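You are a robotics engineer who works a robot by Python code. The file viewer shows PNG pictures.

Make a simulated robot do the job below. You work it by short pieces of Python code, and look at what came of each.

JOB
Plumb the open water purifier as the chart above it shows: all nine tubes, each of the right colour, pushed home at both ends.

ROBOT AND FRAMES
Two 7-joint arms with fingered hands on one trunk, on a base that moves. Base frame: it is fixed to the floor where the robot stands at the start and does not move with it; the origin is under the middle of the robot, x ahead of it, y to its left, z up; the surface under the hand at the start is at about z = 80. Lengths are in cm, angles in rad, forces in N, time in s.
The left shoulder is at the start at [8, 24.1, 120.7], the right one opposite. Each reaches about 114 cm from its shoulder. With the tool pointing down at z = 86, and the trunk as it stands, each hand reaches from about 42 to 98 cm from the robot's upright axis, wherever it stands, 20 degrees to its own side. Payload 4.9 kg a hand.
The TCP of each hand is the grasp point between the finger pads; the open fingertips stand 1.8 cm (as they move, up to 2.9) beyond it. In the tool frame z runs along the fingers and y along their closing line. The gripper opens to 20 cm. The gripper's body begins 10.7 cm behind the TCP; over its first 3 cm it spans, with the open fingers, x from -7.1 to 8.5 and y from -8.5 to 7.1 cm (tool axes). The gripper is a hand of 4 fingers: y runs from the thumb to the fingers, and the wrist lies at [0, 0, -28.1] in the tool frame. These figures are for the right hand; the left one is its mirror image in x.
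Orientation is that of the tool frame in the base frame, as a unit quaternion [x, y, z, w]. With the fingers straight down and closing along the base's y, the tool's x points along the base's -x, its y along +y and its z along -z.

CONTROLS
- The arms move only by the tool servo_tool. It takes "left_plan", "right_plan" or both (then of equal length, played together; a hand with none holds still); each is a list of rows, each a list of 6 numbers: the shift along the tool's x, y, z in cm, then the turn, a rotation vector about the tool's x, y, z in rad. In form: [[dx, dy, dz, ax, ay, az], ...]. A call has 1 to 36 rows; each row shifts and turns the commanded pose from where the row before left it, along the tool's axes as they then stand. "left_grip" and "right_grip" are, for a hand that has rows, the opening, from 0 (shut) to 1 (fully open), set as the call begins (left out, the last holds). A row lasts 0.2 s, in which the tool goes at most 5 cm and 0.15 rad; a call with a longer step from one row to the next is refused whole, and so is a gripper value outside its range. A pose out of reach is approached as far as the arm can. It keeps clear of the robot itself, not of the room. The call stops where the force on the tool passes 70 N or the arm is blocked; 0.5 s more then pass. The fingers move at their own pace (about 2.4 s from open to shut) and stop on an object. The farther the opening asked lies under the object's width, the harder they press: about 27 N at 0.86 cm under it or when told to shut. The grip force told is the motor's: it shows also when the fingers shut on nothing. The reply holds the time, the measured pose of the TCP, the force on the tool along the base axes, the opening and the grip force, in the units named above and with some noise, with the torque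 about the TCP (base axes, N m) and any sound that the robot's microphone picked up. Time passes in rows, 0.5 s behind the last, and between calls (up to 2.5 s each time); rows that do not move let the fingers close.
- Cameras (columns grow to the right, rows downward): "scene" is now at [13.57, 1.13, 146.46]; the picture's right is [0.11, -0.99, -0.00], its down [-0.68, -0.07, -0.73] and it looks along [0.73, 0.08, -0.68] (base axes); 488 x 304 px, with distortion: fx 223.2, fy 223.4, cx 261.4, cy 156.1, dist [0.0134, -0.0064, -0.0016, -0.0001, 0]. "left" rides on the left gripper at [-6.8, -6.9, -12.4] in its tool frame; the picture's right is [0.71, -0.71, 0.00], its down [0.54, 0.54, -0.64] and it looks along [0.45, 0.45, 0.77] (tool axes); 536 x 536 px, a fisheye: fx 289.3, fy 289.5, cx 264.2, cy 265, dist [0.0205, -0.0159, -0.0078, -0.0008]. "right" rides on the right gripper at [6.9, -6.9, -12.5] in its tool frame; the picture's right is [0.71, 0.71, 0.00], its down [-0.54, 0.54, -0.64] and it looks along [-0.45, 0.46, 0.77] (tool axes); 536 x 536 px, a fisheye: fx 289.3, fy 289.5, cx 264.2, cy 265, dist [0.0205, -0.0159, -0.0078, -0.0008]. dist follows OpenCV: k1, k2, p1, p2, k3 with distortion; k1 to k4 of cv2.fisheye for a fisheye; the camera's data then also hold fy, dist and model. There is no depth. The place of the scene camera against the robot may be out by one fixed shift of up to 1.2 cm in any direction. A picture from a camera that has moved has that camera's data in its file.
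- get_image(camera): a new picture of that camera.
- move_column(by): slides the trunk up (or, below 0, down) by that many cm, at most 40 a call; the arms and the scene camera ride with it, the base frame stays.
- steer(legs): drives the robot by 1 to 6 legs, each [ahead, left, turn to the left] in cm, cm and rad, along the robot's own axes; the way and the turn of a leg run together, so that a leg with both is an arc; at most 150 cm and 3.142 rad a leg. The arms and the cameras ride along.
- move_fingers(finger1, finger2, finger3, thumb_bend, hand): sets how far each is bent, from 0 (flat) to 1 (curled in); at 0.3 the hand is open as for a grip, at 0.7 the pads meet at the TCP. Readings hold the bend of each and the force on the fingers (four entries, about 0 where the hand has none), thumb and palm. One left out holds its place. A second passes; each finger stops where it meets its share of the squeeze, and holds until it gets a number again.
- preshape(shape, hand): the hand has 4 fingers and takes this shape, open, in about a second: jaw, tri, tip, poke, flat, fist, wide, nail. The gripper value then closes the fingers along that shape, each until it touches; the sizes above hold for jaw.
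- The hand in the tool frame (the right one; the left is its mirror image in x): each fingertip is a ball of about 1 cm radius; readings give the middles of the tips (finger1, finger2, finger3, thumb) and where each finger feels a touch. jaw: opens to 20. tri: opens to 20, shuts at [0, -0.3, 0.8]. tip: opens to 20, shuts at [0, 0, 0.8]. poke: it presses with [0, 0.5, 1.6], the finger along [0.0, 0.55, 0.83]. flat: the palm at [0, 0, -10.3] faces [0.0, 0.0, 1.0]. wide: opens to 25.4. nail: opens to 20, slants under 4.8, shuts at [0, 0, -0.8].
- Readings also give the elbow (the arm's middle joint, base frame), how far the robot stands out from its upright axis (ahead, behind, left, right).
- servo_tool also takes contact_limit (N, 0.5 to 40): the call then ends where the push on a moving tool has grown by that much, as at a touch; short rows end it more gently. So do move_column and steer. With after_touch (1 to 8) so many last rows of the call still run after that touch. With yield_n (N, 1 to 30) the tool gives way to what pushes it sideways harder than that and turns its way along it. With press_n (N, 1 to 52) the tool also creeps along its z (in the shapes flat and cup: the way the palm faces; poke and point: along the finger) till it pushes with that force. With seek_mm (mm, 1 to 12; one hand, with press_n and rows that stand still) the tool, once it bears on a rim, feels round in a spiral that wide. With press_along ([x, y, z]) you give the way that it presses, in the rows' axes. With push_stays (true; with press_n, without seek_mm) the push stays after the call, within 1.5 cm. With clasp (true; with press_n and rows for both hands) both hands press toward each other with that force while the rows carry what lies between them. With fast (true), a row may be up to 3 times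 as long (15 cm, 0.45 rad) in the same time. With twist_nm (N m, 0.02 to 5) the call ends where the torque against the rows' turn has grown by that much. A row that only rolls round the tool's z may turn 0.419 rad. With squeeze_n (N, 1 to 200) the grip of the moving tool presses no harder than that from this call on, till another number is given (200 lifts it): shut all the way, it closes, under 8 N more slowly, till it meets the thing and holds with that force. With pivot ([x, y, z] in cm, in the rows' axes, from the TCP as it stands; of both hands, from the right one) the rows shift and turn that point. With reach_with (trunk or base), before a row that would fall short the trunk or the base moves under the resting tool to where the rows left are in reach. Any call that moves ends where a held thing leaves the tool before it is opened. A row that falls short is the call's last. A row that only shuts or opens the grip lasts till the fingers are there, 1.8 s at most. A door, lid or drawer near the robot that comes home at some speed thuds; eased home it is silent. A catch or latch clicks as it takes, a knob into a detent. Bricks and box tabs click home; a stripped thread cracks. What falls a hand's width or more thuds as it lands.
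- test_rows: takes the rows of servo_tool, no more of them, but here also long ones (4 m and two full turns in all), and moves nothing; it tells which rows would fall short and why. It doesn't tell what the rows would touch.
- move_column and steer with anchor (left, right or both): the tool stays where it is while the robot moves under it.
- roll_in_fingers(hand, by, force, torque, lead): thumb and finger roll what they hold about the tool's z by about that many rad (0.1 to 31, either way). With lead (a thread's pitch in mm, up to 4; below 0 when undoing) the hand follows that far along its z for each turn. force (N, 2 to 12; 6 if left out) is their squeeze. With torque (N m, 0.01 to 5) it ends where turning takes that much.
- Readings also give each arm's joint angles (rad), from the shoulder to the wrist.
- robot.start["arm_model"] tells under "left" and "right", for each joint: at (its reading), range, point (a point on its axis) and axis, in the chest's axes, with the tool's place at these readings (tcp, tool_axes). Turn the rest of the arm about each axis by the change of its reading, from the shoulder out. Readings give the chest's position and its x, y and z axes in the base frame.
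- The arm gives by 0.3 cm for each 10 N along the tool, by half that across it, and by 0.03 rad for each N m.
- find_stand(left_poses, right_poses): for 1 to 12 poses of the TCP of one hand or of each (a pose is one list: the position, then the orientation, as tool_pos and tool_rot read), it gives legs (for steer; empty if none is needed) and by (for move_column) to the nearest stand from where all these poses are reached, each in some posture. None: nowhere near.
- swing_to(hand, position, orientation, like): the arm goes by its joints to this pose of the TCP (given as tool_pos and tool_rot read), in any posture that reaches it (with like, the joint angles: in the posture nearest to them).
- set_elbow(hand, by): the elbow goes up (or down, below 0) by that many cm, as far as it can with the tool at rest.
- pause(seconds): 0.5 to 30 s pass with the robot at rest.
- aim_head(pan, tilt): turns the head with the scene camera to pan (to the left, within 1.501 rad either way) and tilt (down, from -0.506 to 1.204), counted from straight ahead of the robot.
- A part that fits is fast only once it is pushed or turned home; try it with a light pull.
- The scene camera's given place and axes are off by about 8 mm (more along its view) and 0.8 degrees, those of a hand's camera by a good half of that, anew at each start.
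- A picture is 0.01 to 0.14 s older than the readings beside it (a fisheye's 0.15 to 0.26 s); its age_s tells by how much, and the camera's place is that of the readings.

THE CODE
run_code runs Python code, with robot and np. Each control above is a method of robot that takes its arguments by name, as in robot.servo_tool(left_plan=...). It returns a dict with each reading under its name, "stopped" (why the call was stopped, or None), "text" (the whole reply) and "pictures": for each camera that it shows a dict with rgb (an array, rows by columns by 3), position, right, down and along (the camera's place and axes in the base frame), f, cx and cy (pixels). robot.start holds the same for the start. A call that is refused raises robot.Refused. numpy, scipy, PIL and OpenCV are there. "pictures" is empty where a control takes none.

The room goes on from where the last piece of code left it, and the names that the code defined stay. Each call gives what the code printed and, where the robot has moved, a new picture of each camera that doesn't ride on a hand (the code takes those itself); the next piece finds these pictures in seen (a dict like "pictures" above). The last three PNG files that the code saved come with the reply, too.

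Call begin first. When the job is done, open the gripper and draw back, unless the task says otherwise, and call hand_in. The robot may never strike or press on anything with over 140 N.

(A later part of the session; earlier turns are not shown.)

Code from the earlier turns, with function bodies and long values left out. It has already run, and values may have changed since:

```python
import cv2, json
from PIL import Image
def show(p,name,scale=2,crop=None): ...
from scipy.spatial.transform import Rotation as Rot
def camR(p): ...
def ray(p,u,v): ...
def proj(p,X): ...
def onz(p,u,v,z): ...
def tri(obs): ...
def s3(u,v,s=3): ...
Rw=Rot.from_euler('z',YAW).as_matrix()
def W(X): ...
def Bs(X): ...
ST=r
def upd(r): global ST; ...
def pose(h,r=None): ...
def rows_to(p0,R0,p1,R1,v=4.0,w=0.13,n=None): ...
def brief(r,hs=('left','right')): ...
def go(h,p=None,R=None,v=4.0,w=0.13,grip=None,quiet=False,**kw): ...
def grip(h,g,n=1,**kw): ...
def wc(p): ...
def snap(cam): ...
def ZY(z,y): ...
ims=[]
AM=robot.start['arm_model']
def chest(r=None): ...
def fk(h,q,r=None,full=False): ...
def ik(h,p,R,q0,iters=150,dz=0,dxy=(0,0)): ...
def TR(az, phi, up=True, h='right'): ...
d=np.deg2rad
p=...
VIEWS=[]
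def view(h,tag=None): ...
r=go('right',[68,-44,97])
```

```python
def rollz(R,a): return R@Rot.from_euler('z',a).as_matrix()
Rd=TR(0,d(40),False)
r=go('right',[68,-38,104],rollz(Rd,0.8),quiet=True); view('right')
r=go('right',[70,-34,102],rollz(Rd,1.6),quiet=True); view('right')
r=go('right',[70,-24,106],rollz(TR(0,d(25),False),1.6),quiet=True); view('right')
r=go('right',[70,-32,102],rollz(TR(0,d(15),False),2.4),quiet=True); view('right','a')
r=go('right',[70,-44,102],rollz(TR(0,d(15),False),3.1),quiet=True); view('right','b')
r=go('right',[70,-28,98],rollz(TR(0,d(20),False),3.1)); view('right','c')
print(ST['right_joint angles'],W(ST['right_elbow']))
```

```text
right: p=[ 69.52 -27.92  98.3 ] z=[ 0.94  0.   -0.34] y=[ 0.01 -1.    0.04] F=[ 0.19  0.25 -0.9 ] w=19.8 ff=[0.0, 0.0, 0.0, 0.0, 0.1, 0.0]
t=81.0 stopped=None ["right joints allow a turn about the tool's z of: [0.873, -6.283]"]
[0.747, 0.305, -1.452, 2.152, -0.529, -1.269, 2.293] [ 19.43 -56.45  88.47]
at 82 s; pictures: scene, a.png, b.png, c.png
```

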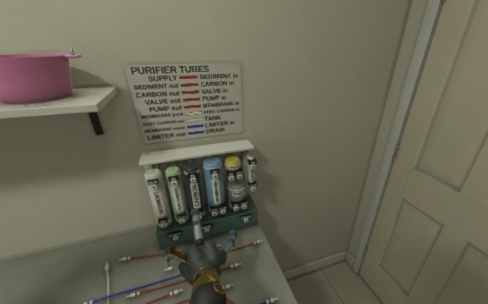

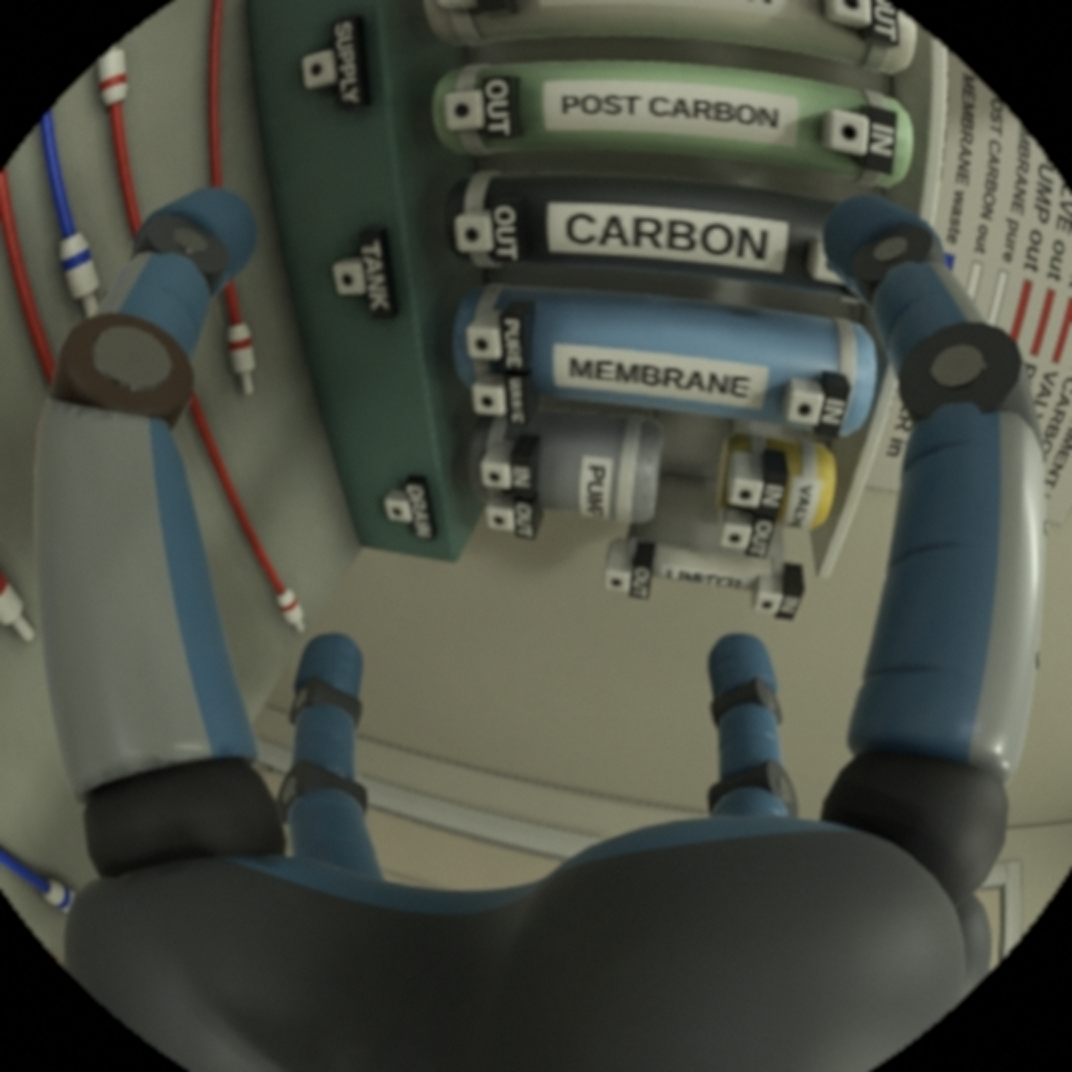

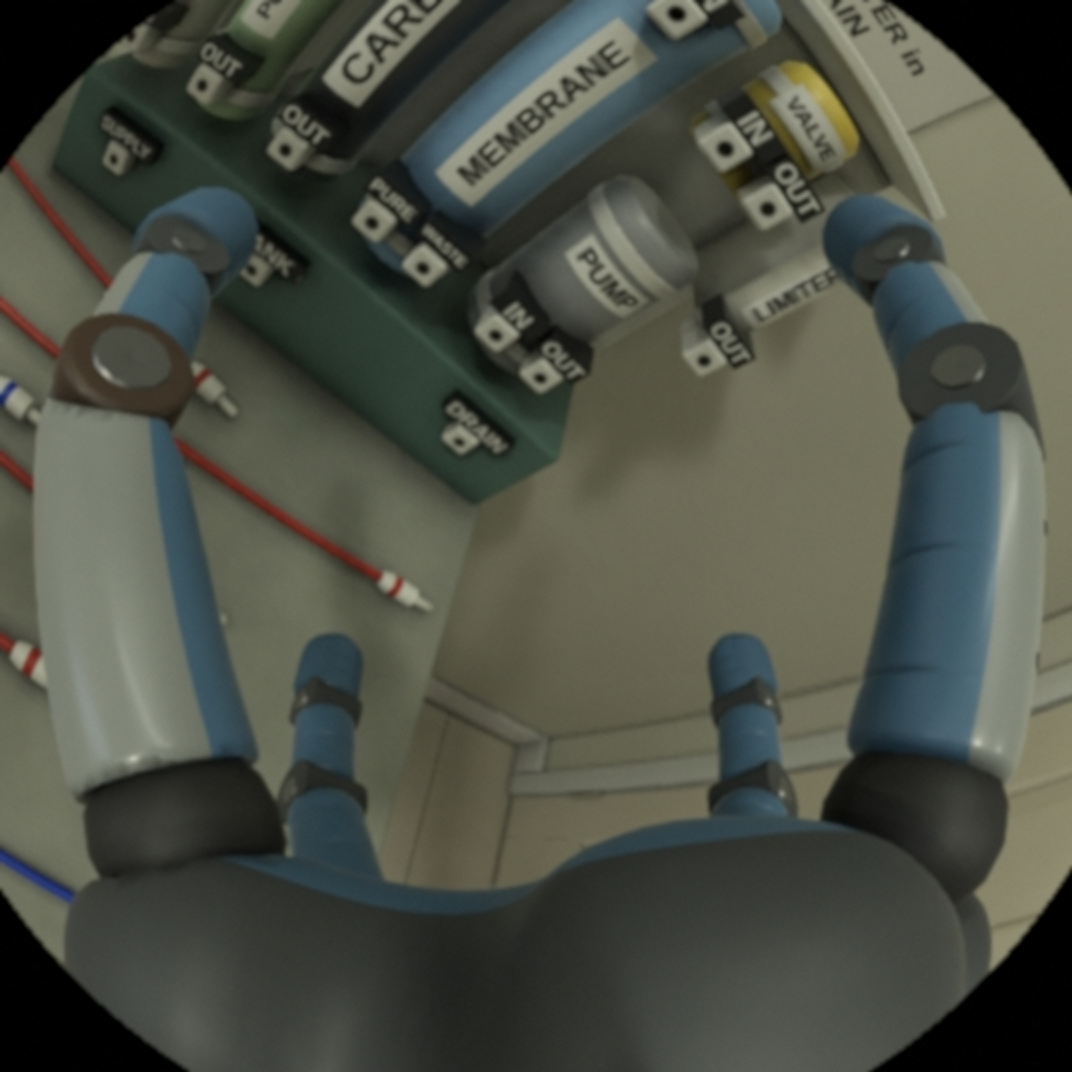

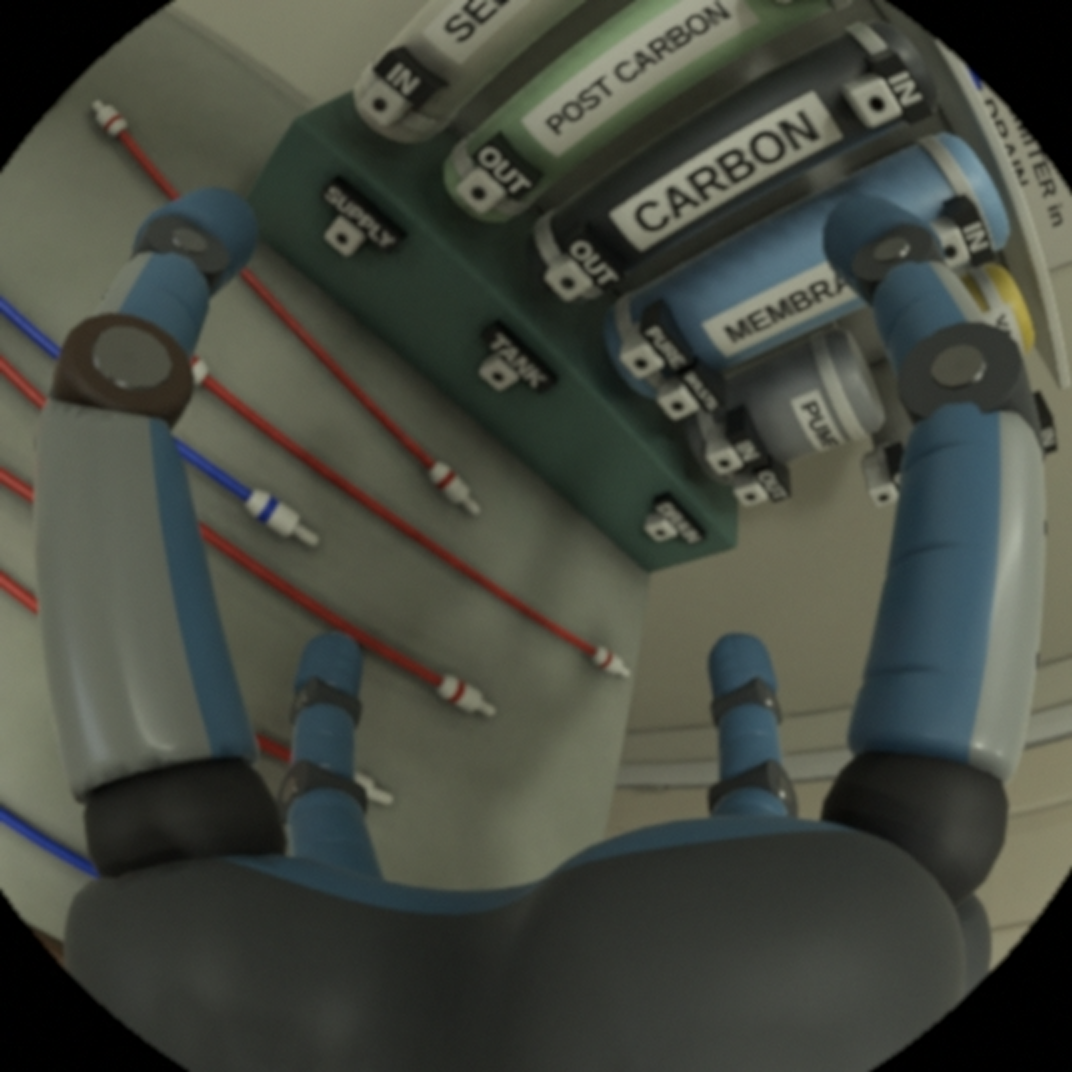

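```python
from scipy.optimize import least_squares
from scipy import ndimage as ndi
v0={'DRAIN':(538,237),'TANK':(691,395),'SUPPLY':(770,489),'PUMPo':(483,321),'PUMPi':(525,358),'WASTE':(581,411),'PURE':(617,443),'CARBo':(669,494),'POSTo':(715,540),'SEDi':(755,580),'LIMo':(352,380),'LIMi':(243,539),'VALVo':(358,541),'VALVi':(406,573),'MEMi':(466,653),'CARBi':(555,703),'POSTi':(614,735),'SEDo':(665,762)}
v6={'SUPPLY':(317,70),'TANK':(347,279),'DRAIN':(397,511),'POSTo':(462,109),'CARBo':(472,234),'PURE':(482,344),'WASTE':(487,401),'PUMPi':(494,476),'PUMPo':(498,520),'LIMo':(616,581),'LIMi':(767,604),'VALVi':(745,494),'VALVo':(735,538),'MEMi':(805,409),'POSTi':(849,131)}
v1={'SEDi':(645,459),'SEDo':(519,680),'CARBi':(347,575)}
P0={}
for k in v0:
    ob=[(VIEWS[0],*s3(*v0[k],2))]
    if k in v6: ob.append((VIEWS[6],*s3(*v6[k],2)))
    if k in v1: ob.append((VIEWS[1],*s3(*v1[k],2)))
    X,e=tri(ob); P0[k]=X; print(k,X,np.round(e,2))
def dot(p,uv,win=4):
    g=p['rgb'].astype(float).mean(2)
    u,v=int(round(uv[0])),int(round(uv[1]))
    if u<12 or v<12 or u>523 or v>523: return None
    sub=g[v-11:v+12,u-11:u+12]
    L=ndi.gaussian_laplace(sub,1.8)*1.8**2
    m=L[11-win:12+win,11-win:12+win]; j,i=np.unravel_index(m.argmax(),m.shape)
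    if j in(0,2*win) or i in (0,2*win): return None
    j+=11-win; i+=11-win
    if L[j,i]<14: return None
    # ring must be bright
    ring=[ndi.map_coordinates(sub,[[j+3.6*np.sin(a)],[i+3.6*np.cos(a)]],order=1)[0] for a in np.arange(8)*np.pi/4]
    if min(ring)<sub[j,i]+8: return None
    du=0.5*(L[j,i-1]-L[j,i+1])/(L[j,i-1]-2*L[j,i]+L[j,i+1]); dv=0.5*(L[j-1,i]-L[j+1,i])/(L[j-1,i]-2*L[j,i]+L[j+1,i])
    return np.array([u-11+i+du,v-11+j+dv])
for p in VIEWS:
    print((p['position']-p['tp'])@p['tR'], (p['tR'].T@camR(p)).ravel())
```

```text
DRAIN [ 87.96 -48.31  85.88] [0.29 0.29]
TANK [ 87.84 -30.4   85.78] [0.24 0.24]
SUPPLY [ 87.39 -17.42  86.02] [0.21 0.21]
PUMPo [ 87.88 -47.7   94.05] [0.26 0.26]
PUMPi [ 87.8  -43.87  94.08] [0.28 0.28]
WASTE [ 87.75 -38.24  94.14] [0.24 0.24]
PURE [ 87.59 -34.44  94.14] [0.29 0.29]
CARBo [ 87.54 -27.96  94.15] [0.26 0.26]
POSTo [ 87.49 -21.13  94.14] [0.25 0.25]
SEDi [ 87.23 -14.14  93.83] [0.04 0.04]
LIMo [ 88.06 -52.05 102.64] [0.28 0.28]
LIMi [ 88.02 -52.05 113.85] [0.25 0.25]
VALVo [ 87.8  -46.26 110.26] [0.27 0.27]
VALVi [ 87.72 -42.64 110.25] [0.25 0.25]
MEMi [ 87.54 -36.28 112.58] [0.26 0.26]
CARBi [ 87.34 -28.04 112.28] [0.01 0.01]
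POSTi [ 87.16 -21.21 112.56] [0.27 0.27]
SEDo [ 86.8  -14.51 112.33] [0.01 0.01]
[  6.92  -6.75 -12.58] [ 0.71 -0.54 -0.45  0.71  0.54  0.46 -0.   -0.64  0.77]
[  6.94  -6.85 -12.34] [ 0.71 -0.54 -0.45  0.71  0.54  0.46 -0.   -0.64  0.77]
[  7.    -6.95 -12.37] [ 0.71 -0.54 -0.45  0.71  0.54  0.46 -0.   -0.64  0.77]
[  7.09  -6.95 -12.47] [ 0.71 -0.54 -0.46  0.71  0.54  0.45  0.   -0.64  0.77]
[  6.88  -7.02 -12.29] [ 0.71 -0.54 -0.45  0.71  0.54  0.45  0.   -0.64  0.77]
[  7.02  -6.83 -12.41] [ 0.71 -0.54 -0.46  0.71  0.54  0.45  0.   -0.64  0.76]
[  7.08  -7.06 -12.42] [ 0.71 -0.54 -0.45  0.71  0.54  0.46 -0.   -0.64  0.77]
[  6.87  -6.92 -12.61] [ 0.71 -0.54 -0.45  0.71  0.54  0.45 -0.   -0.64  0.77]
[  6.82  -6.93 -12.47] [ 0.71 -0.54 -0.45  0.71  0.54  0.45  0.   -0.64  0.77]
at 82 s; pictures: none, as the robot has not moved
```

```python
for i in range(6):
    r=upd(robot.pause(seconds=0.5)); g=robot.get_image(camera='right'); p=wc(g['pictures']['right']); tp,tR=pose('right')
    print(tp,p['position'],(p['position']-tp)@tR,np.round(p['along'],4).tolist(),r['right_tool_rot'],r['right_joint angles'])
print(g['text'],g['taken'])
```

```text
[ 69.54 -27.87  98.28] [ 59.98 -20.72 108.62] [  6.83  -6.93 -12.45] [0.577, -0.4691, -0.6686] [0.804, 0.148, 0.571, -0.082] [0.747, 0.305, -1.452, 2.152, -0.529, -1.269, 2.293]
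[ 69.54 -27.88  98.28] [ 59.97 -20.73 108.63] [  6.83  -6.93 -12.45] [0.577, -0.4692, -0.6685] [0.804, 0.148, 0.571, -0.082] [0.747, 0.305, -1.452, 2.152, -0.529, -1.269, 2.293]
[ 69.54 -27.88  98.28] [ 59.97 -20.73 108.63] [  6.83  -6.93 -12.45] [0.577, -0.4692, -0.6685] [0.804, 0.148, 0.571, -0.082] [0.747, 0.305, -1.452, 2.152, -0.529, -1.269, 2.293]
[ 69.54 -27.88  98.28] [ 59.97 -20.73 108.63] [  6.83  -6.93 -12.45] [0.577, -0.4692, -0.6685] [0.804, 0.148, 0.571, -0.082] [0.747, 0.305, -1.452, 2.152, -0.529, -1.269, 2.293]
[ 69.54 -27.88  98.28] [ 59.97 -20.73 108.63] [  6.83  -6.93 -12.45] [0.577, -0.4692, -0.6685] [0.804, 0.148, 0.571, -0.082] [0.747, 0.305, -1.452, 2.152, -0.529, -1.269, 2.293]
[ 69.54 -27.88  98.28] [ 59.97 -20.73 108.63] [  6.83  -6.93 -12.45] [0.577, -0.4692, -0.6685] [0.804, 0.148, 0.571, -0.082] [0.747, 0.305, -1.452, 2.152, -0.529, -1.269, 2.293]
taken
at 85 s; pictures: scene
```

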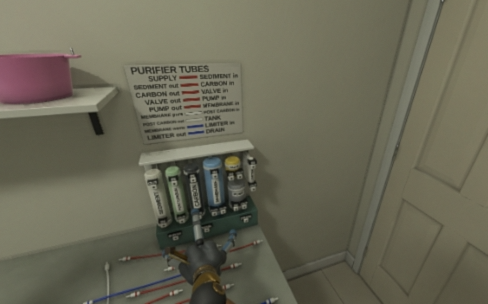

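```python
NOM={'right':(np.array([6.9,-6.9,-12.5]),None),'left':(np.array([-6.8,-6.9,-12.4]),None)}
def orth(M):
    U,_,Vt=np.linalg.svd(M); return U@Vt
RN={'right':orth(np.mean([p['tR'].T@camR(p) for p in VIEWS],0))}
TN={'right':np.mean([(p['position']-p['tp'])@p['tR'] for p in VIEWS],0)}
print(TN)
def corr(p,c,src='cam'):
    q=dict(p)
    if src=='cam': Rc=camR(p); pos=p['position']
    else: Rc=p['tR']@RN[p['hand']]; pos=p['tp']+p['tR']@TN[p['hand']]
    q['position']=pos+Rc@c[:3]; Rn=Rc@Rot.from_rotvec(c[3:6]).as_matrix()
    q['right'],q['down'],q['along']=Rn.T
    if len(c)>6:
        q['f']=p['f']*(1+c[6]); q['fy']=p['fy']*(1+c[6])
    return q
names=list(P0)
def detect(Pd,cal=None,win=4):
    obs=[]
    for i,p in enumerate(VIEWS):
        q=p if cal is None else corr(p,cal[p['hand']])
        for k in names:
            o,=proj(q,Pd[k]); dv=Pd[k]-q['position']
            if dv[0]/np.linalg.norm(dv)<0.6: continue
            uv=dot(p,o,win)
            if uv is not None: obs.append((i,k,uv))
    return obs
obs=detect(P0); print(len(obs))
def ba(obs,src,nf=6):
    def res(x):
        c=x[:nf]; P=dict(zip(names,x[nf:].reshape(-1,3))); Q=[corr(p,c,src) for p in VIEWS]
        return np.concatenate([proj(Q[i],P[k])[0]-uv for i,k,uv in obs])
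    s=least_squares(res,np.r_[np.zeros(nf),np.array([P0[k] for k in names]).ravel()],loss='soft_l1',f_scale=0.4)
    e=np.linalg.norm(s.fun.reshape(-1,2),axis=1)
    print(src,np.round(s.x[:nf],4).tolist(),'med',np.median(e),'rms',np.sqrt((e**2).mean()),'max',e.max())
    return s.x[:nf],dict(zip(names,s.x[nf:].reshape(-1,3)))
c1,P1=ba(obs,'cam'); c2,P2=ba(obs,'tool'); c3,P3=ba(obs,'cam',7)
for k in names: print(k,P1[k],P2[k],P3[k],sum(o[1]==k for o in obs))
```

```text
{'right': array([  6.96,  -6.92, -12.44])}
123
cam [-0.117, 0.1813, -0.2175, -0.0012, -0.0027, -0.003] med 0.4770975130130086 rms 0.5591480548816835 max 1.6814826830995324
tool [-0.3136, -0.2241, 0.3771, -0.0027, -0.0007, -0.002] med 0.2958254055928164 rms 0.43281836046830213 max 0.9439875793436632
cam [-0.1224, 0.181, -0.143, -0.0013, -0.0025, -0.003, -0.0019] med 0.4728782416809055 rms 0.5590707894108109 max 1.6893189877680135
DRAIN [ 87.8 -48.5  85.9] [ 88.39 -48.57  85.64] [ 87.79 -48.5   85.91] 9
TANK [ 87.49 -30.51  85.89] [ 88.12 -30.61  85.61] [ 87.49 -30.51  85.89] 9
SUPPLY [ 87.17 -17.51  85.93] [ 87.86 -17.61  85.61] [ 87.15 -17.51  85.94] 7
PUMPo [ 87.77 -47.9   94.12] [ 88.33 -47.99  93.84] [ 87.77 -47.89  94.13] 8
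PUMPi [ 87.72 -44.1   94.11] [ 88.31 -44.19  93.83] [ 87.72 -44.1   94.12] 9
WASTE [ 87.63 -38.4   94.12] [ 88.23 -38.5   93.83] [ 87.63 -38.4   94.12] 9
PURE [ 87.55 -34.59  94.12] [ 88.14 -34.71  93.82] [ 87.55 -34.59  94.12] 8
CARBo [ 87.42 -28.1   94.12] [ 88.04 -28.22  93.83] [ 87.42 -28.1   94.12] 9
POSTo [ 87.36 -21.26  94.09] [ 87.9  -21.41  93.84] [ 87.35 -21.26  94.1 ] 7
SEDi [ 87.2  -14.27  94.1 ] [ 87.7  -14.41  93.84] [ 87.19 -14.28  94.11] 5
LIMo [ 87.83 -52.26 102.72] [ 88.39 -52.36 102.42] [ 87.82 -52.25 102.73] 8
LIMi [ 87.83 -52.21 113.97] [ 88.4  -52.4  113.59] [ 87.82 -52.21 113.97] 4
VALVo [ 87.72 -46.43 110.35] [ 88.29 -46.6  110.02] [ 87.72 -46.42 110.35] 5
VALVi [ 87.74 -42.86 110.35] [ 88.24 -43.   110.03] [ 87.73 -42.86 110.36] 6
MEMi [ 87.48 -36.45 112.67] [ 88.11 -36.62 112.34] [ 87.47 -36.45 112.67] 6
CARBi [ 87.46 -28.06 112.64] [ 88.04 -28.2  112.34] [ 87.46 -28.06 112.64] 6
POSTi [ 87.33 -21.24 112.67] [ 87.85 -21.44 112.35] [ 87.32 -21.24 112.68] 6
SEDo [ 86.95 -14.44 112.66] [ 88.01 -14.17 112.37] [ 86.91 -14.46 112.66] 2
at 85 s; pictures: none, as the robot has not moved
```

```python
r=go('right',[70,-36,108],TR(0,d(35),True),quiet=True); view('right')
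r=go('right',[70,-42,112],TR(d(35),d(10),True),quiet=True); view('right')
r=go('right',[68,-30,108],TR(d(45),d(20),True),quiet=True); view('right','a')
r=go('right',[70,-46,104],TR(d(30),d(45),True),quiet=True); view('right')
r=go('right',[70,-34,116],TR(d(0),d(5),True),quiet=True); view('right','b')
r=go('right',[68,-40,106],TR(d(-20),d(25),True)); view('right','c')
print(ST['right_joint angles'],W(ST['right_elbow']))
for p in VIEWS[9:]: print(p['tp'],p['tR'][:,2])
obs=detect(P1,{'right':c1}); print(len(obs))
def corr(p,c,src='mix'):
    q=dict(p)
    if src=='cam': Rc=camR(p); pos=p['position']
    elif src=='tool': Rc=p['tR']@RN[p['hand']]; pos=p['tp']+p['tR']@TN[p['hand']]
    else: Rc=orth(camR(p)); pos=p['tp']+Rc@RN[p['hand']].T@TN[p['hand']]
    q['position']=pos+Rc@c[:3]; Rn=Rc@Rot.from_rotvec(c[3:6]).as_matrix()
    q['right'],q['down'],q['along']=Rn.T
    if len(c)>6:
        q['f']=p['f']*(1+c[6]); q['fy']=p['fy']*(1+c[6])
    return q
c1,P1=ba(obs,'cam'); c2,P2=ba(obs,'tool'); c3,P3=ba(obs,'mix')
for k in names: print(k,P1[k],P2[k],P3[k],sum(o[1]==k for o in obs))
```

```text
right: p=[ 67.93 -40.24 105.67] z=[ 0.85 -0.3  -0.42] y=[-0.34 -0.94  0.  ] F=[-0.73 -0.29 -0.1 ] w=19.8 ff=[0.1, 0.0, 0.0, 0.0, 0.0, 0.1]
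t=96.1 stopped=None ["right joints allow a turn about the tool's z of: [0.873, -6.283]"]
[0.555, 0.405, -1.148, 2.283, -0.55, -1.723, 2.318] [ 24.55 -56.28  90.38]
[ 70.42 -35.71 108.04] [ 0.82 -0.   -0.58]
[ 69.79 -42.41 111.64] [ 0.81  0.57 -0.17]
[ 68.03 -29.8  108.1 ] [ 0.67  0.66 -0.34]
[ 69.83 -46.32 103.6 ] [ 0.61  0.35 -0.71]
[ 70.22 -33.75 116.74] [ 1.   -0.   -0.08]
[ 68.07 -40.36 105.52] [ 0.85 -0.31 -0.42]
205
cam [-0.3376, -0.0236, 0.0608, -0.0018, 0.0014, -0.0004] med 0.5744023884227845 rms 0.6905157604217386 max 1.5814509099496001
tool [-0.2865, -0.0388, -0.0374, -0.004, 0.0013, -0.0041] med 0.4402139650583625 rms 0.6231177196619536 max 1.5252156539531887
mix [-0.3114, 0.0225, -0.0043, -0.0026, 0.0014, -0.0026] med 0.4917248338300381 rms 0.651068878276443 max 1.6666153359038447
DRAIN [ 88.04 -48.47  85.75] [ 88.05 -48.56  85.89] [ 87.99 -48.53  85.9 ] 12
TANK [ 87.75 -30.51  85.73] [ 87.75 -30.57  85.81] [ 87.71 -30.58  85.83] 12
SUPPLY [ 87.54 -17.51  85.74] [ 87.44 -17.56  85.81] [ 87.37 -17.6   85.88] 9
PUMPo [ 88.   -47.9   93.94] [ 88.03 -47.95  94.08] [ 87.98 -47.94  94.08] 14
PUMPi [ 87.96 -44.09  93.93] [ 88.   -44.15  94.06] [ 87.95 -44.15  94.06] 15
WASTE [ 87.87 -38.4   93.93] [ 87.9  -38.45  94.04] [ 87.85 -38.46  94.05] 15
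PURE [ 87.79 -34.6   93.94] [ 87.82 -34.65  94.03] [ 87.77 -34.67  94.05] 15
CARBo [ 87.67 -28.1   93.95] [ 87.71 -28.15  94.01] [ 87.66 -28.17  94.04] 15
POSTo [ 87.54 -21.31  93.95] [ 87.58 -21.33  94.  ] [ 87.55 -21.37  94.03] 12
SEDi [ 87.36 -14.33  93.97] [ 87.43 -14.28  93.99] [ 87.4  -14.33  94.03] 10
LIMo [ 88.07 -52.29 102.52] [ 88.13 -52.34 102.68] [ 88.07 -52.34 102.66] 14
LIMi [ 88.01 -52.26 113.75] [ 88.16 -52.35 113.88] [ 88.05 -52.33 113.85] 6
VALVo [ 87.97 -46.53 110.13] [ 88.06 -46.53 110.28] [ 88.   -46.56 110.26] 10
VALVi [ 87.96 -42.94 110.13] [ 87.97 -42.92 110.29] [ 87.93 -42.95 110.27] 10
MEMi [ 87.78 -36.51 112.45] [ 87.85 -36.54 112.57] [ 87.8  -36.57 112.56] 11
CARBi [ 87.66 -28.15 112.46] [ 87.68 -28.09 112.58] [ 87.65 -28.15 112.57] 10
POSTi [ 87.55 -21.32 112.48] [ 87.55 -21.28 112.56] [ 87.54 -21.33 112.57] 9
SEDo [ 87.35 -14.35 112.49] [ 87.46 -14.25 112.53] [ 87.49 -14.28 112.53] 6
at 97 s; pictures: scene, a.png, b.png, c.png
```

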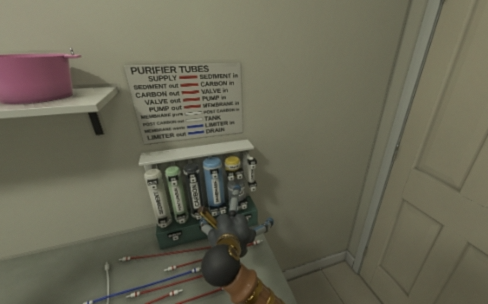

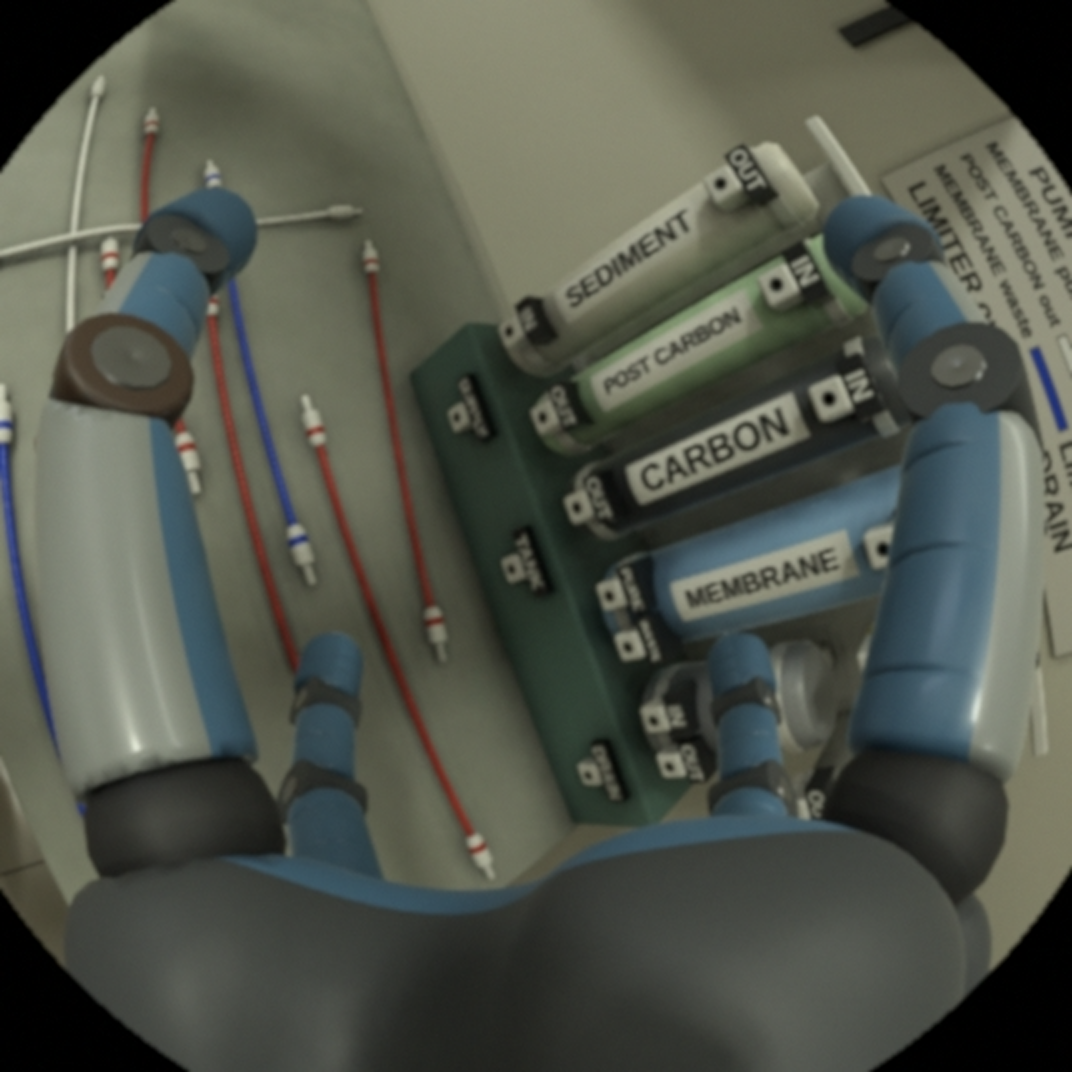

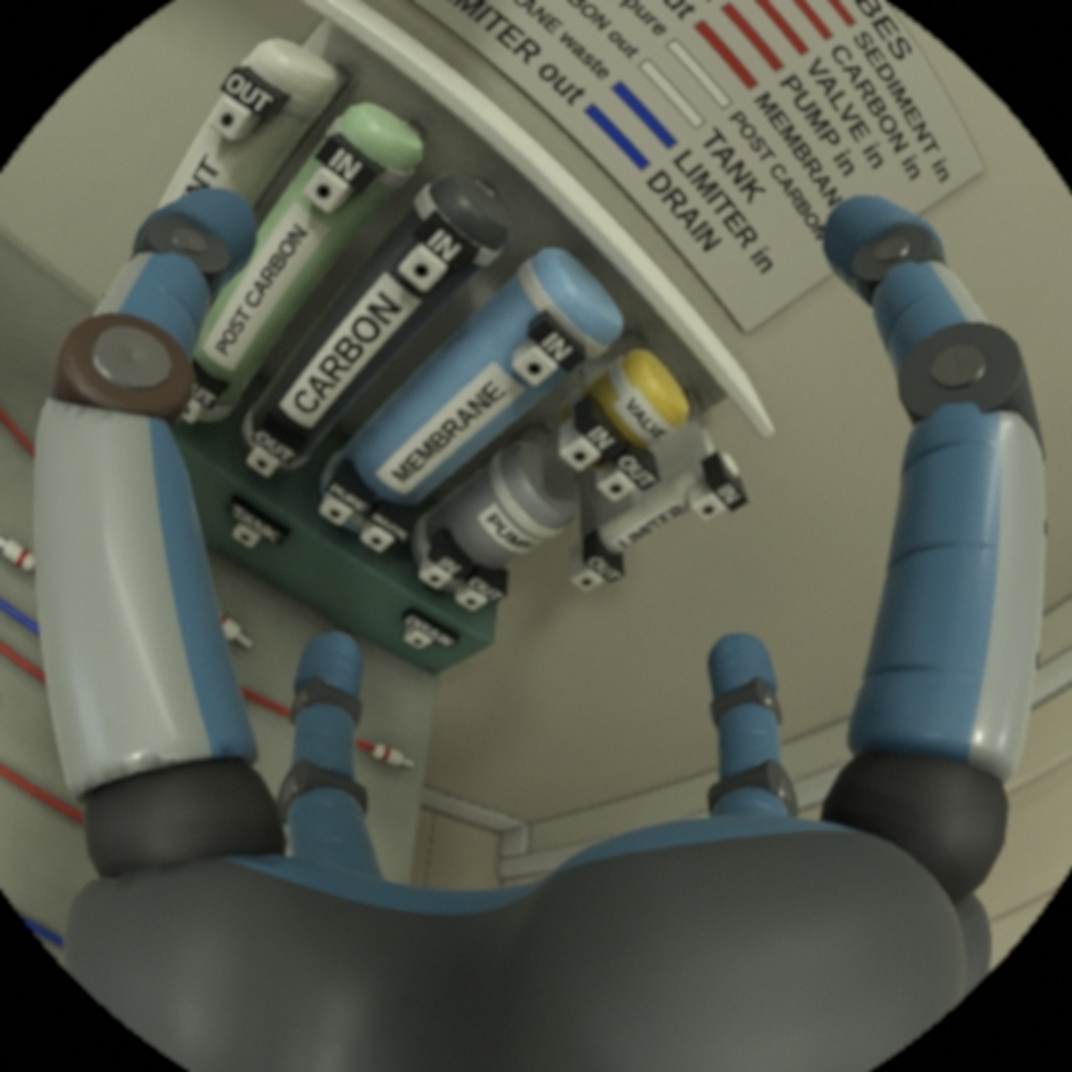

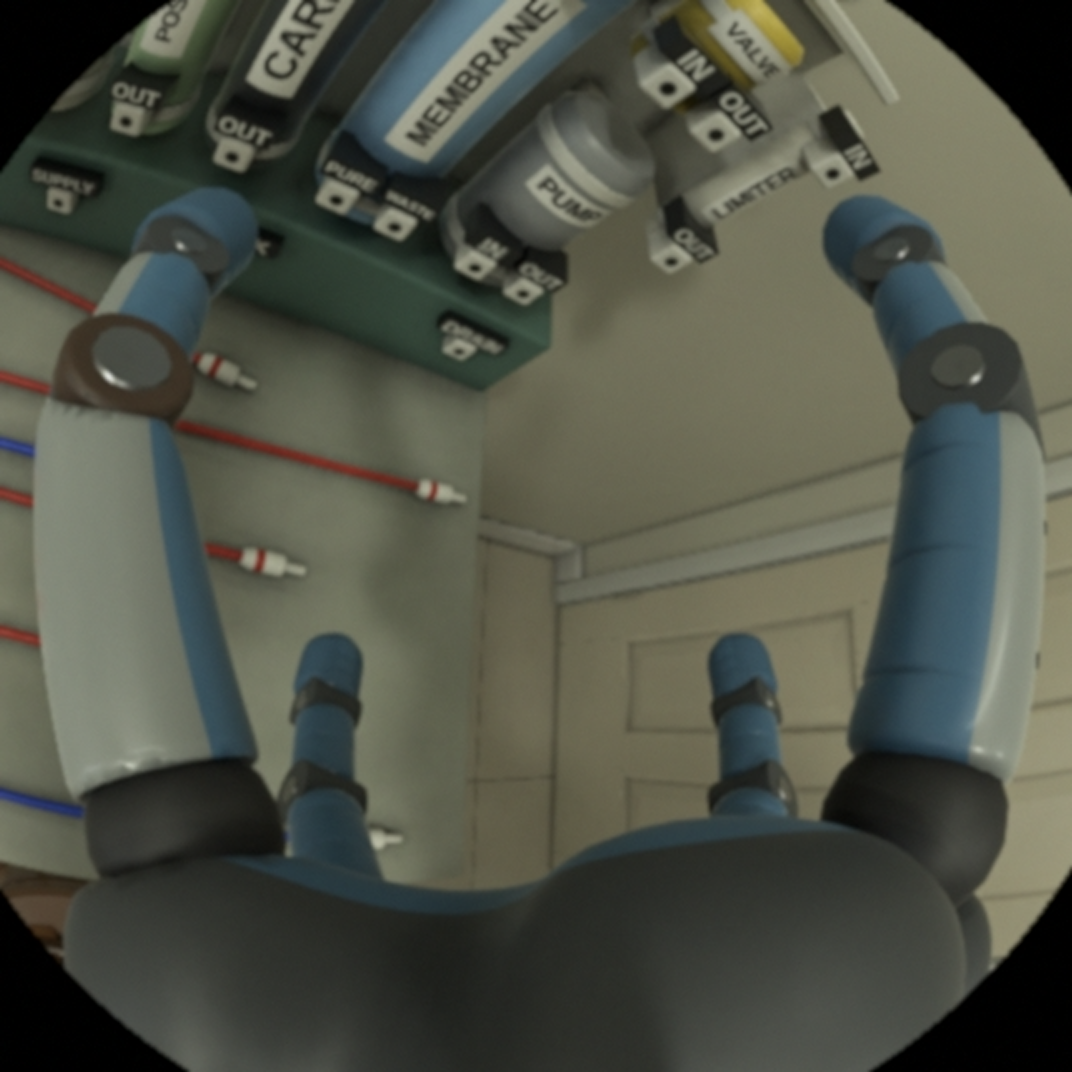

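```python
CAL={'right':c3}; PORT={k:(P2[k]+P3[k])/2 for k in names}
r=go('right',[62,-66,112],TR(d(0),d(40),True)); print(ST['right_joint angles'],W(ST['right_elbow']))
r=go('left',[60,10,122],TR(0,d(50),True,'left')); print(ST['left_joint angles'],W(ST['left_elbow']))
n0=len(VIEWS)
L=lambda az,phi,roll=0: rollz(TR(d(az),d(phi),True,'left'),roll)
r=go('left',[68,-18,108],L(0,30),quiet=True); view('left','a')
r=go('left',[70,-30,104],L(0,15),quiet=True); view('left')
r=go('left',[68,-26,110],L(-35,15),quiet=True); view('left')
r=go('left',[68,-22,104],L(-30,40),quiet=True); view('left','b')
r=go('left',[68,-24,104],L(-10,30,0.9),quiet=True); view('left')
r=go('left',[68,-28,106],L(0,25,1.8),quiet=True); view('left')
r=go('left',[68,-20,104],L(-10,45,2.6)); view('left','c')
print(ST['left_joint angles'],W(ST['left_elbow']))
```

```text
right: p=[ 61.97 -65.94 112.  ] z=[ 0.77  0.01 -0.64] y=[ 0.   -1.   -0.01] F=[-0.06  0.13 -0.6 ] w=19.8 ff=[0.1, 0.0, 0.1, 0.0, 0.1, 0.0]
t=98.5 stopped=None ["right joints allow a turn about the tool's z of: [1.396, -6.283]"]
[1.094, 0.532, -0.717, 2.447, 0.585, -1.854, 1.756] [ 20.39 -71.08  93.79]
left: p=[ 59.87   9.78 121.92] z=[ 0.64  0.   -0.77] y=[-0.  1.  0.] F=[-0.98 -0.1   1.2 ] w=20.02 ff=[0.0, 0.0, 0.0, 0.0, 0.0, 0.1]
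t=101.9 stopped=None ["left joints allow a turn about the tool's z of: [3.142, -1.92]"]
[-0.838, 1.758, 1.295, 2.395, -1.196, -1.621, 0.009] [ 38.19 -31.14 140.07]
left: p=[ 66.66 -12.43 110.88] z=[ 0.83  0.01 -0.56] y=[-0.01  1.   -0.  ] F=[ 0.54  0.03 -0.5 ] w=20.02 ff=[0.0, 0.0, 0.1, 0.0, 0.0, 0.0]
t=104.6 stopped=stopped in row 9 (right hand): the arm was blocked; the commanded pose is now the measured one ["left joints allow a turn about the tool's z of: [4.538, 0.0]", 'the left forearm leant on something, up to 33 N', 'stops so far: 1', 'stopped in row 9 (right hand): the arm was blocked; the commanded pose is now the measured one']
left: p=[ 68.21 -19.89 103.71] z=[ 0.7  -0.12 -0.71] y=[ 0.21 -0.91  0.37] F=[-0.03  0.22 -0.3 ] w=20.02 ff=[0.0, 0.1, 0.0, 0.0, 0.1, 0.1]
t=118.4 stopped=None ["left joints allow a turn about the tool's z of: [1.92, -5.061]", 'stops so far: 1']
[-0.96, 0.469, 0.728, 2.238, -0.291, -1.765, -1.236] [ 21.45 -18.7   92.35]
at 119 s; pictures: scene, a.png, b.png, c.png
```

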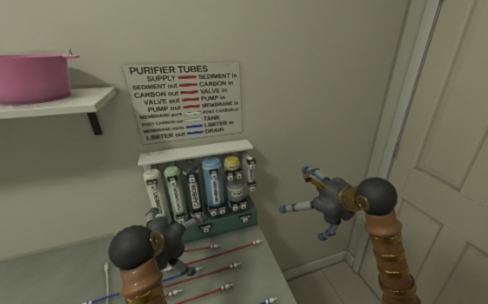

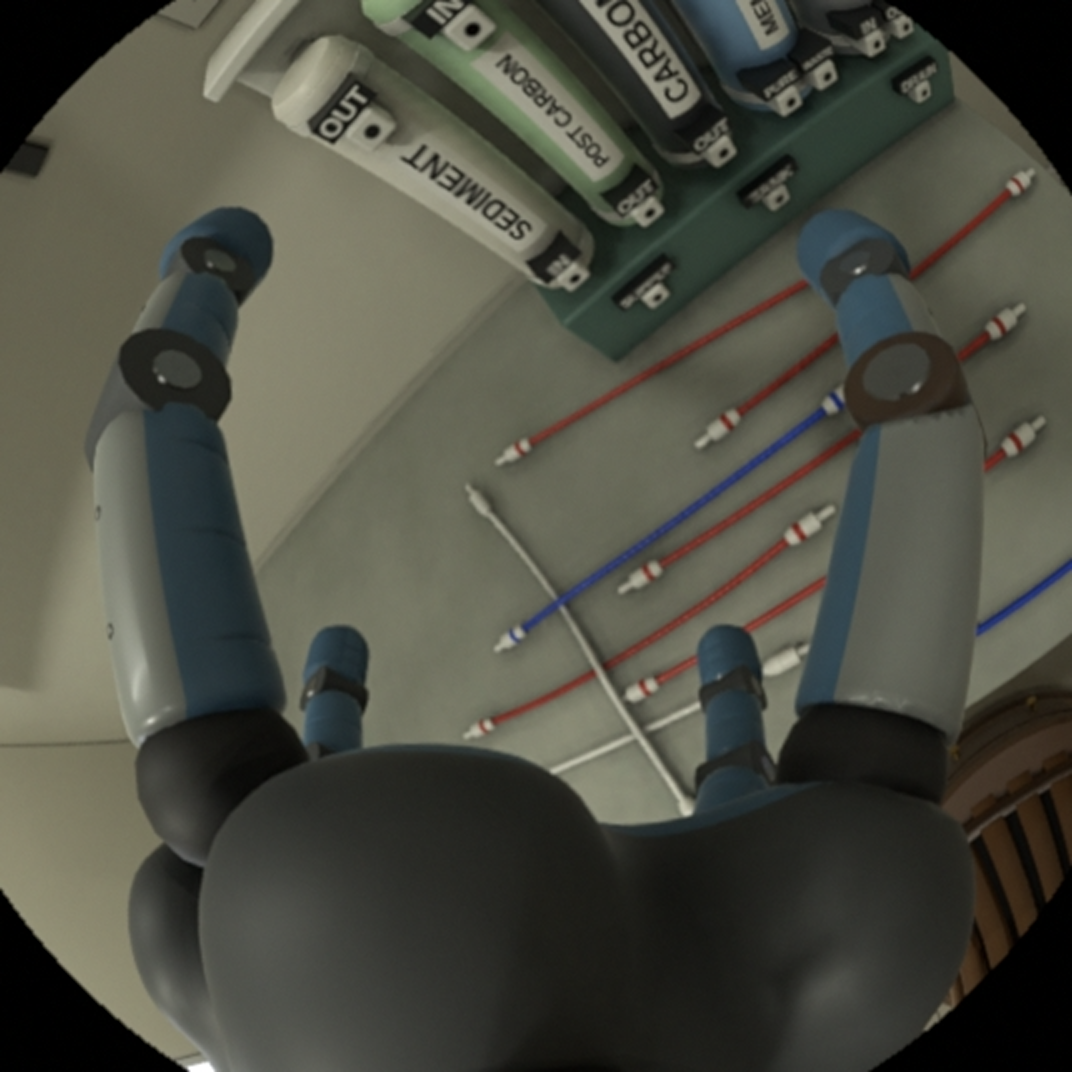

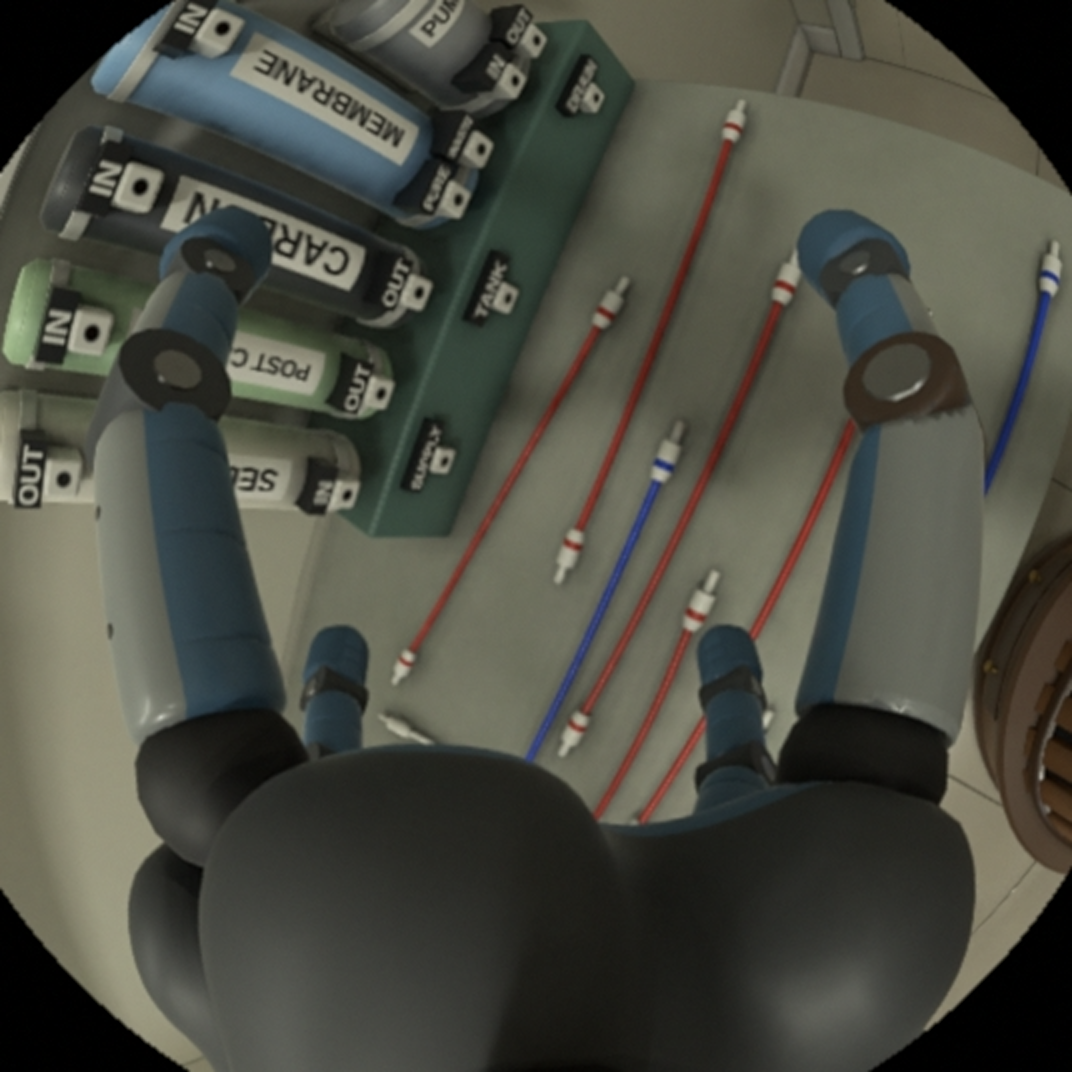

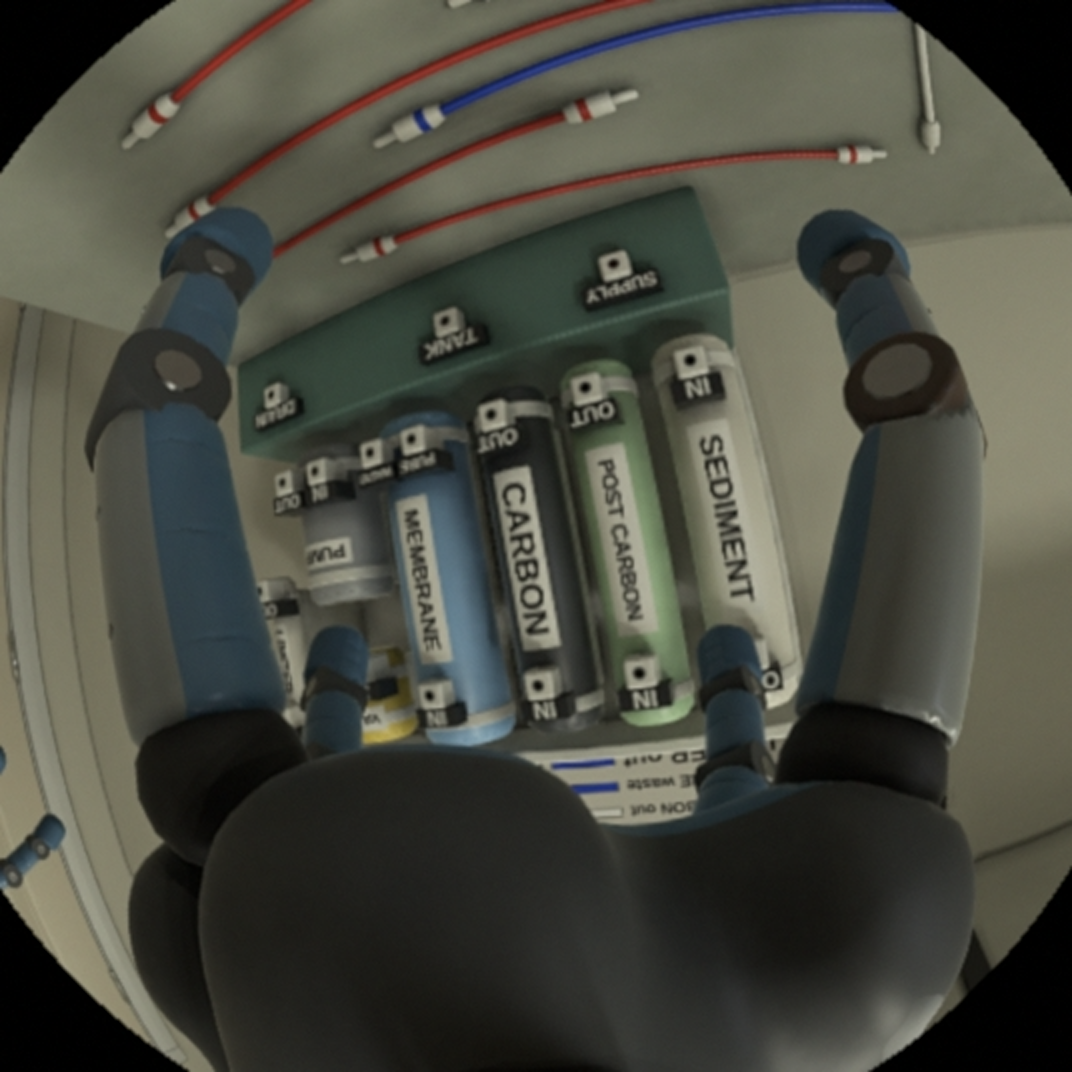

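```python
_go=go
class Stop(Exception): pass
def go(h,p=None,R=None,ok=False,**kw):
    r=_go(h,p,R,**kw)
    if r['stopped'] and not ok: raise Stop(r['stopped'])
    return r
LV=[p for p in VIEWS if p['hand']=='left']
RN['left']=orth(np.mean([p['tR'].T@camR(p) for p in LV],0)); TN['left']=np.mean([(p['position']-p['tp'])@p['tR'] for p in LV],0)
CAL['left']=np.zeros(6)
for it in range(3):
    obs=detect(PORT,CAL,win=6 if it==0 else 3)
    ol=[o for o in obs if VIEWS[o[0]]['hand']=='left']
    f=lambda c: np.concatenate([proj(corr(VIEWS[i],c),PORT[k])[0]-uv for i,k,uv in ol])
    s=least_squares(f,CAL['left'],loss='soft_l1',f_scale=0.4); CAL['left']=s.x
    print(len(ol),np.round(s.x,4).tolist(),np.median(np.linalg.norm(s.fun.reshape(-1,2),axis=1)))
def cc(p): return corr(p,CAL[p['hand']])
def rect(p,X,half=6,n=600,up=(0,0,1)):
    # virtual pinhole view of picture p centred on X, 'half' cm half-width at X
    o=p['position']; a=np.array(X,float)-o; D=np.linalg.norm(a); a/=D
    up=np.array(up,float); rt=np.cross(a,up); rt/=np.linalg.norm(rt); dn=np.cross(a,rt)
    f=n/2/half*D; c=(n-1)/2
    u,v=np.meshgrid(np.arange(n),np.arange(n))
    Pn=o+a[None]+((u.ravel()-c)/f)[:,None]*rt+((v.ravel()-c)/f)[:,None]*dn
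    m=proj(p,Pn).astype(np.float32).reshape(n,n,2)
    im=cv2.remap(p['rgb'],m[...,0],m[...,1],cv2.INTER_CUBIC)
    return dict(rgb=im,position=o,right=rt,down=dn,along=a,f=f,fy=f,cx=c,cy=c,dist=np.zeros(5),model='radial')
def ortho(p,z,xr,yr,s=20):
    # top view on the plane z: image right = -y, up = +x
    xs=np.arange(xr[1],xr[0],-1/s); ys=np.arange(yr[1],yr[0],-1/s)
    Y,X=np.meshgrid(ys,xs); m=proj(p,np.stack([X.ravel(),Y.ravel(),np.full(X.size,z)],1)).astype(np.float32).reshape(*X.shape,2)
    return cv2.remap(p['rgb'],m[...,0],m[...,1],cv2.INTER_CUBIC)
def gridded(im,xr,yr,s,step=1,lab=2):
    im=im.copy(); ov=im.copy()
    for x in np.arange(np.ceil(xr[0]),xr[1]+1e-6,step):
        v=int(round((xr[1]-x)*s)); cv2.line(ov,(0,v),(im.shape[1],v),(255,255,0),1)
    for y in np.arange(np.ceil(yr[0]),yr[1]+1e-6,step):
        u=int(round((yr[1]-y)*s)); cv2.line(ov,(u,0),(u,im.shape[0]),(255,255,0),1)
    im=cv2.addWeighted(im,0.8,ov,0.2,0)
    for x in np.arange(np.ceil(xr[0]),xr[1]+1e-6,step):
        if round(x)%lab==0: cv2.putText(im,'%d'%x,(2,int((xr[1]-x)*s)+4),0,0.45,(255,255,0),1)
    for y in np.arange(np.ceil(yr[0]),yr[1]+1e-6,step):
        if round(y)%lab==0: cv2.putText(im,'%d'%y,(int((yr[1]-y)*s)-12,12),0,0.45,(255,255,0),1)
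    return im
def save(n,*ims): Image.fromarray(np.hstack(ims)).save(n+'.png')
# ring of the blue tube's right end, in several views
ob=[(cc(VIEWS[8]),*s3(267,510,2)),(cc(VIEWS[11]),*s3(297,539,2)),(cc(VIEWS[n0+3]),*s3(665,465,2)),(cc(VIEWS[n0+6]),*s3(423,121,2)),(cc(VIEWS[2]),*s3(843,485,2))]
X,e=tri(ob); print(X,np.round(e,2))
xr=(X[0]-3,X[0]+3); yr=(X[1]-5,X[1]+3)
save('a',*[gridded(ortho(o[0],X[2],xr,yr,60),xr,yr,60,lab=1) for o in ob[:3]])
```

```text
56 [-0.0974, 0.1141, -1.3393, 0.0021, 0.0027, -0.0003] 0.6061628380314921
88 [-0.2635, 0.0116, -1.4989, -0.0007, 0.0065, 0.0011] 0.5525450754913238
90 [-0.2932, -0.0, -1.497, -0.001, 0.0072, 0.0013] 0.5766355561573766
[ 73.17 -23.85  81.35] [0.04 0.06 0.14 0.13 0.06]
at 119 s; pictures: a.png
```

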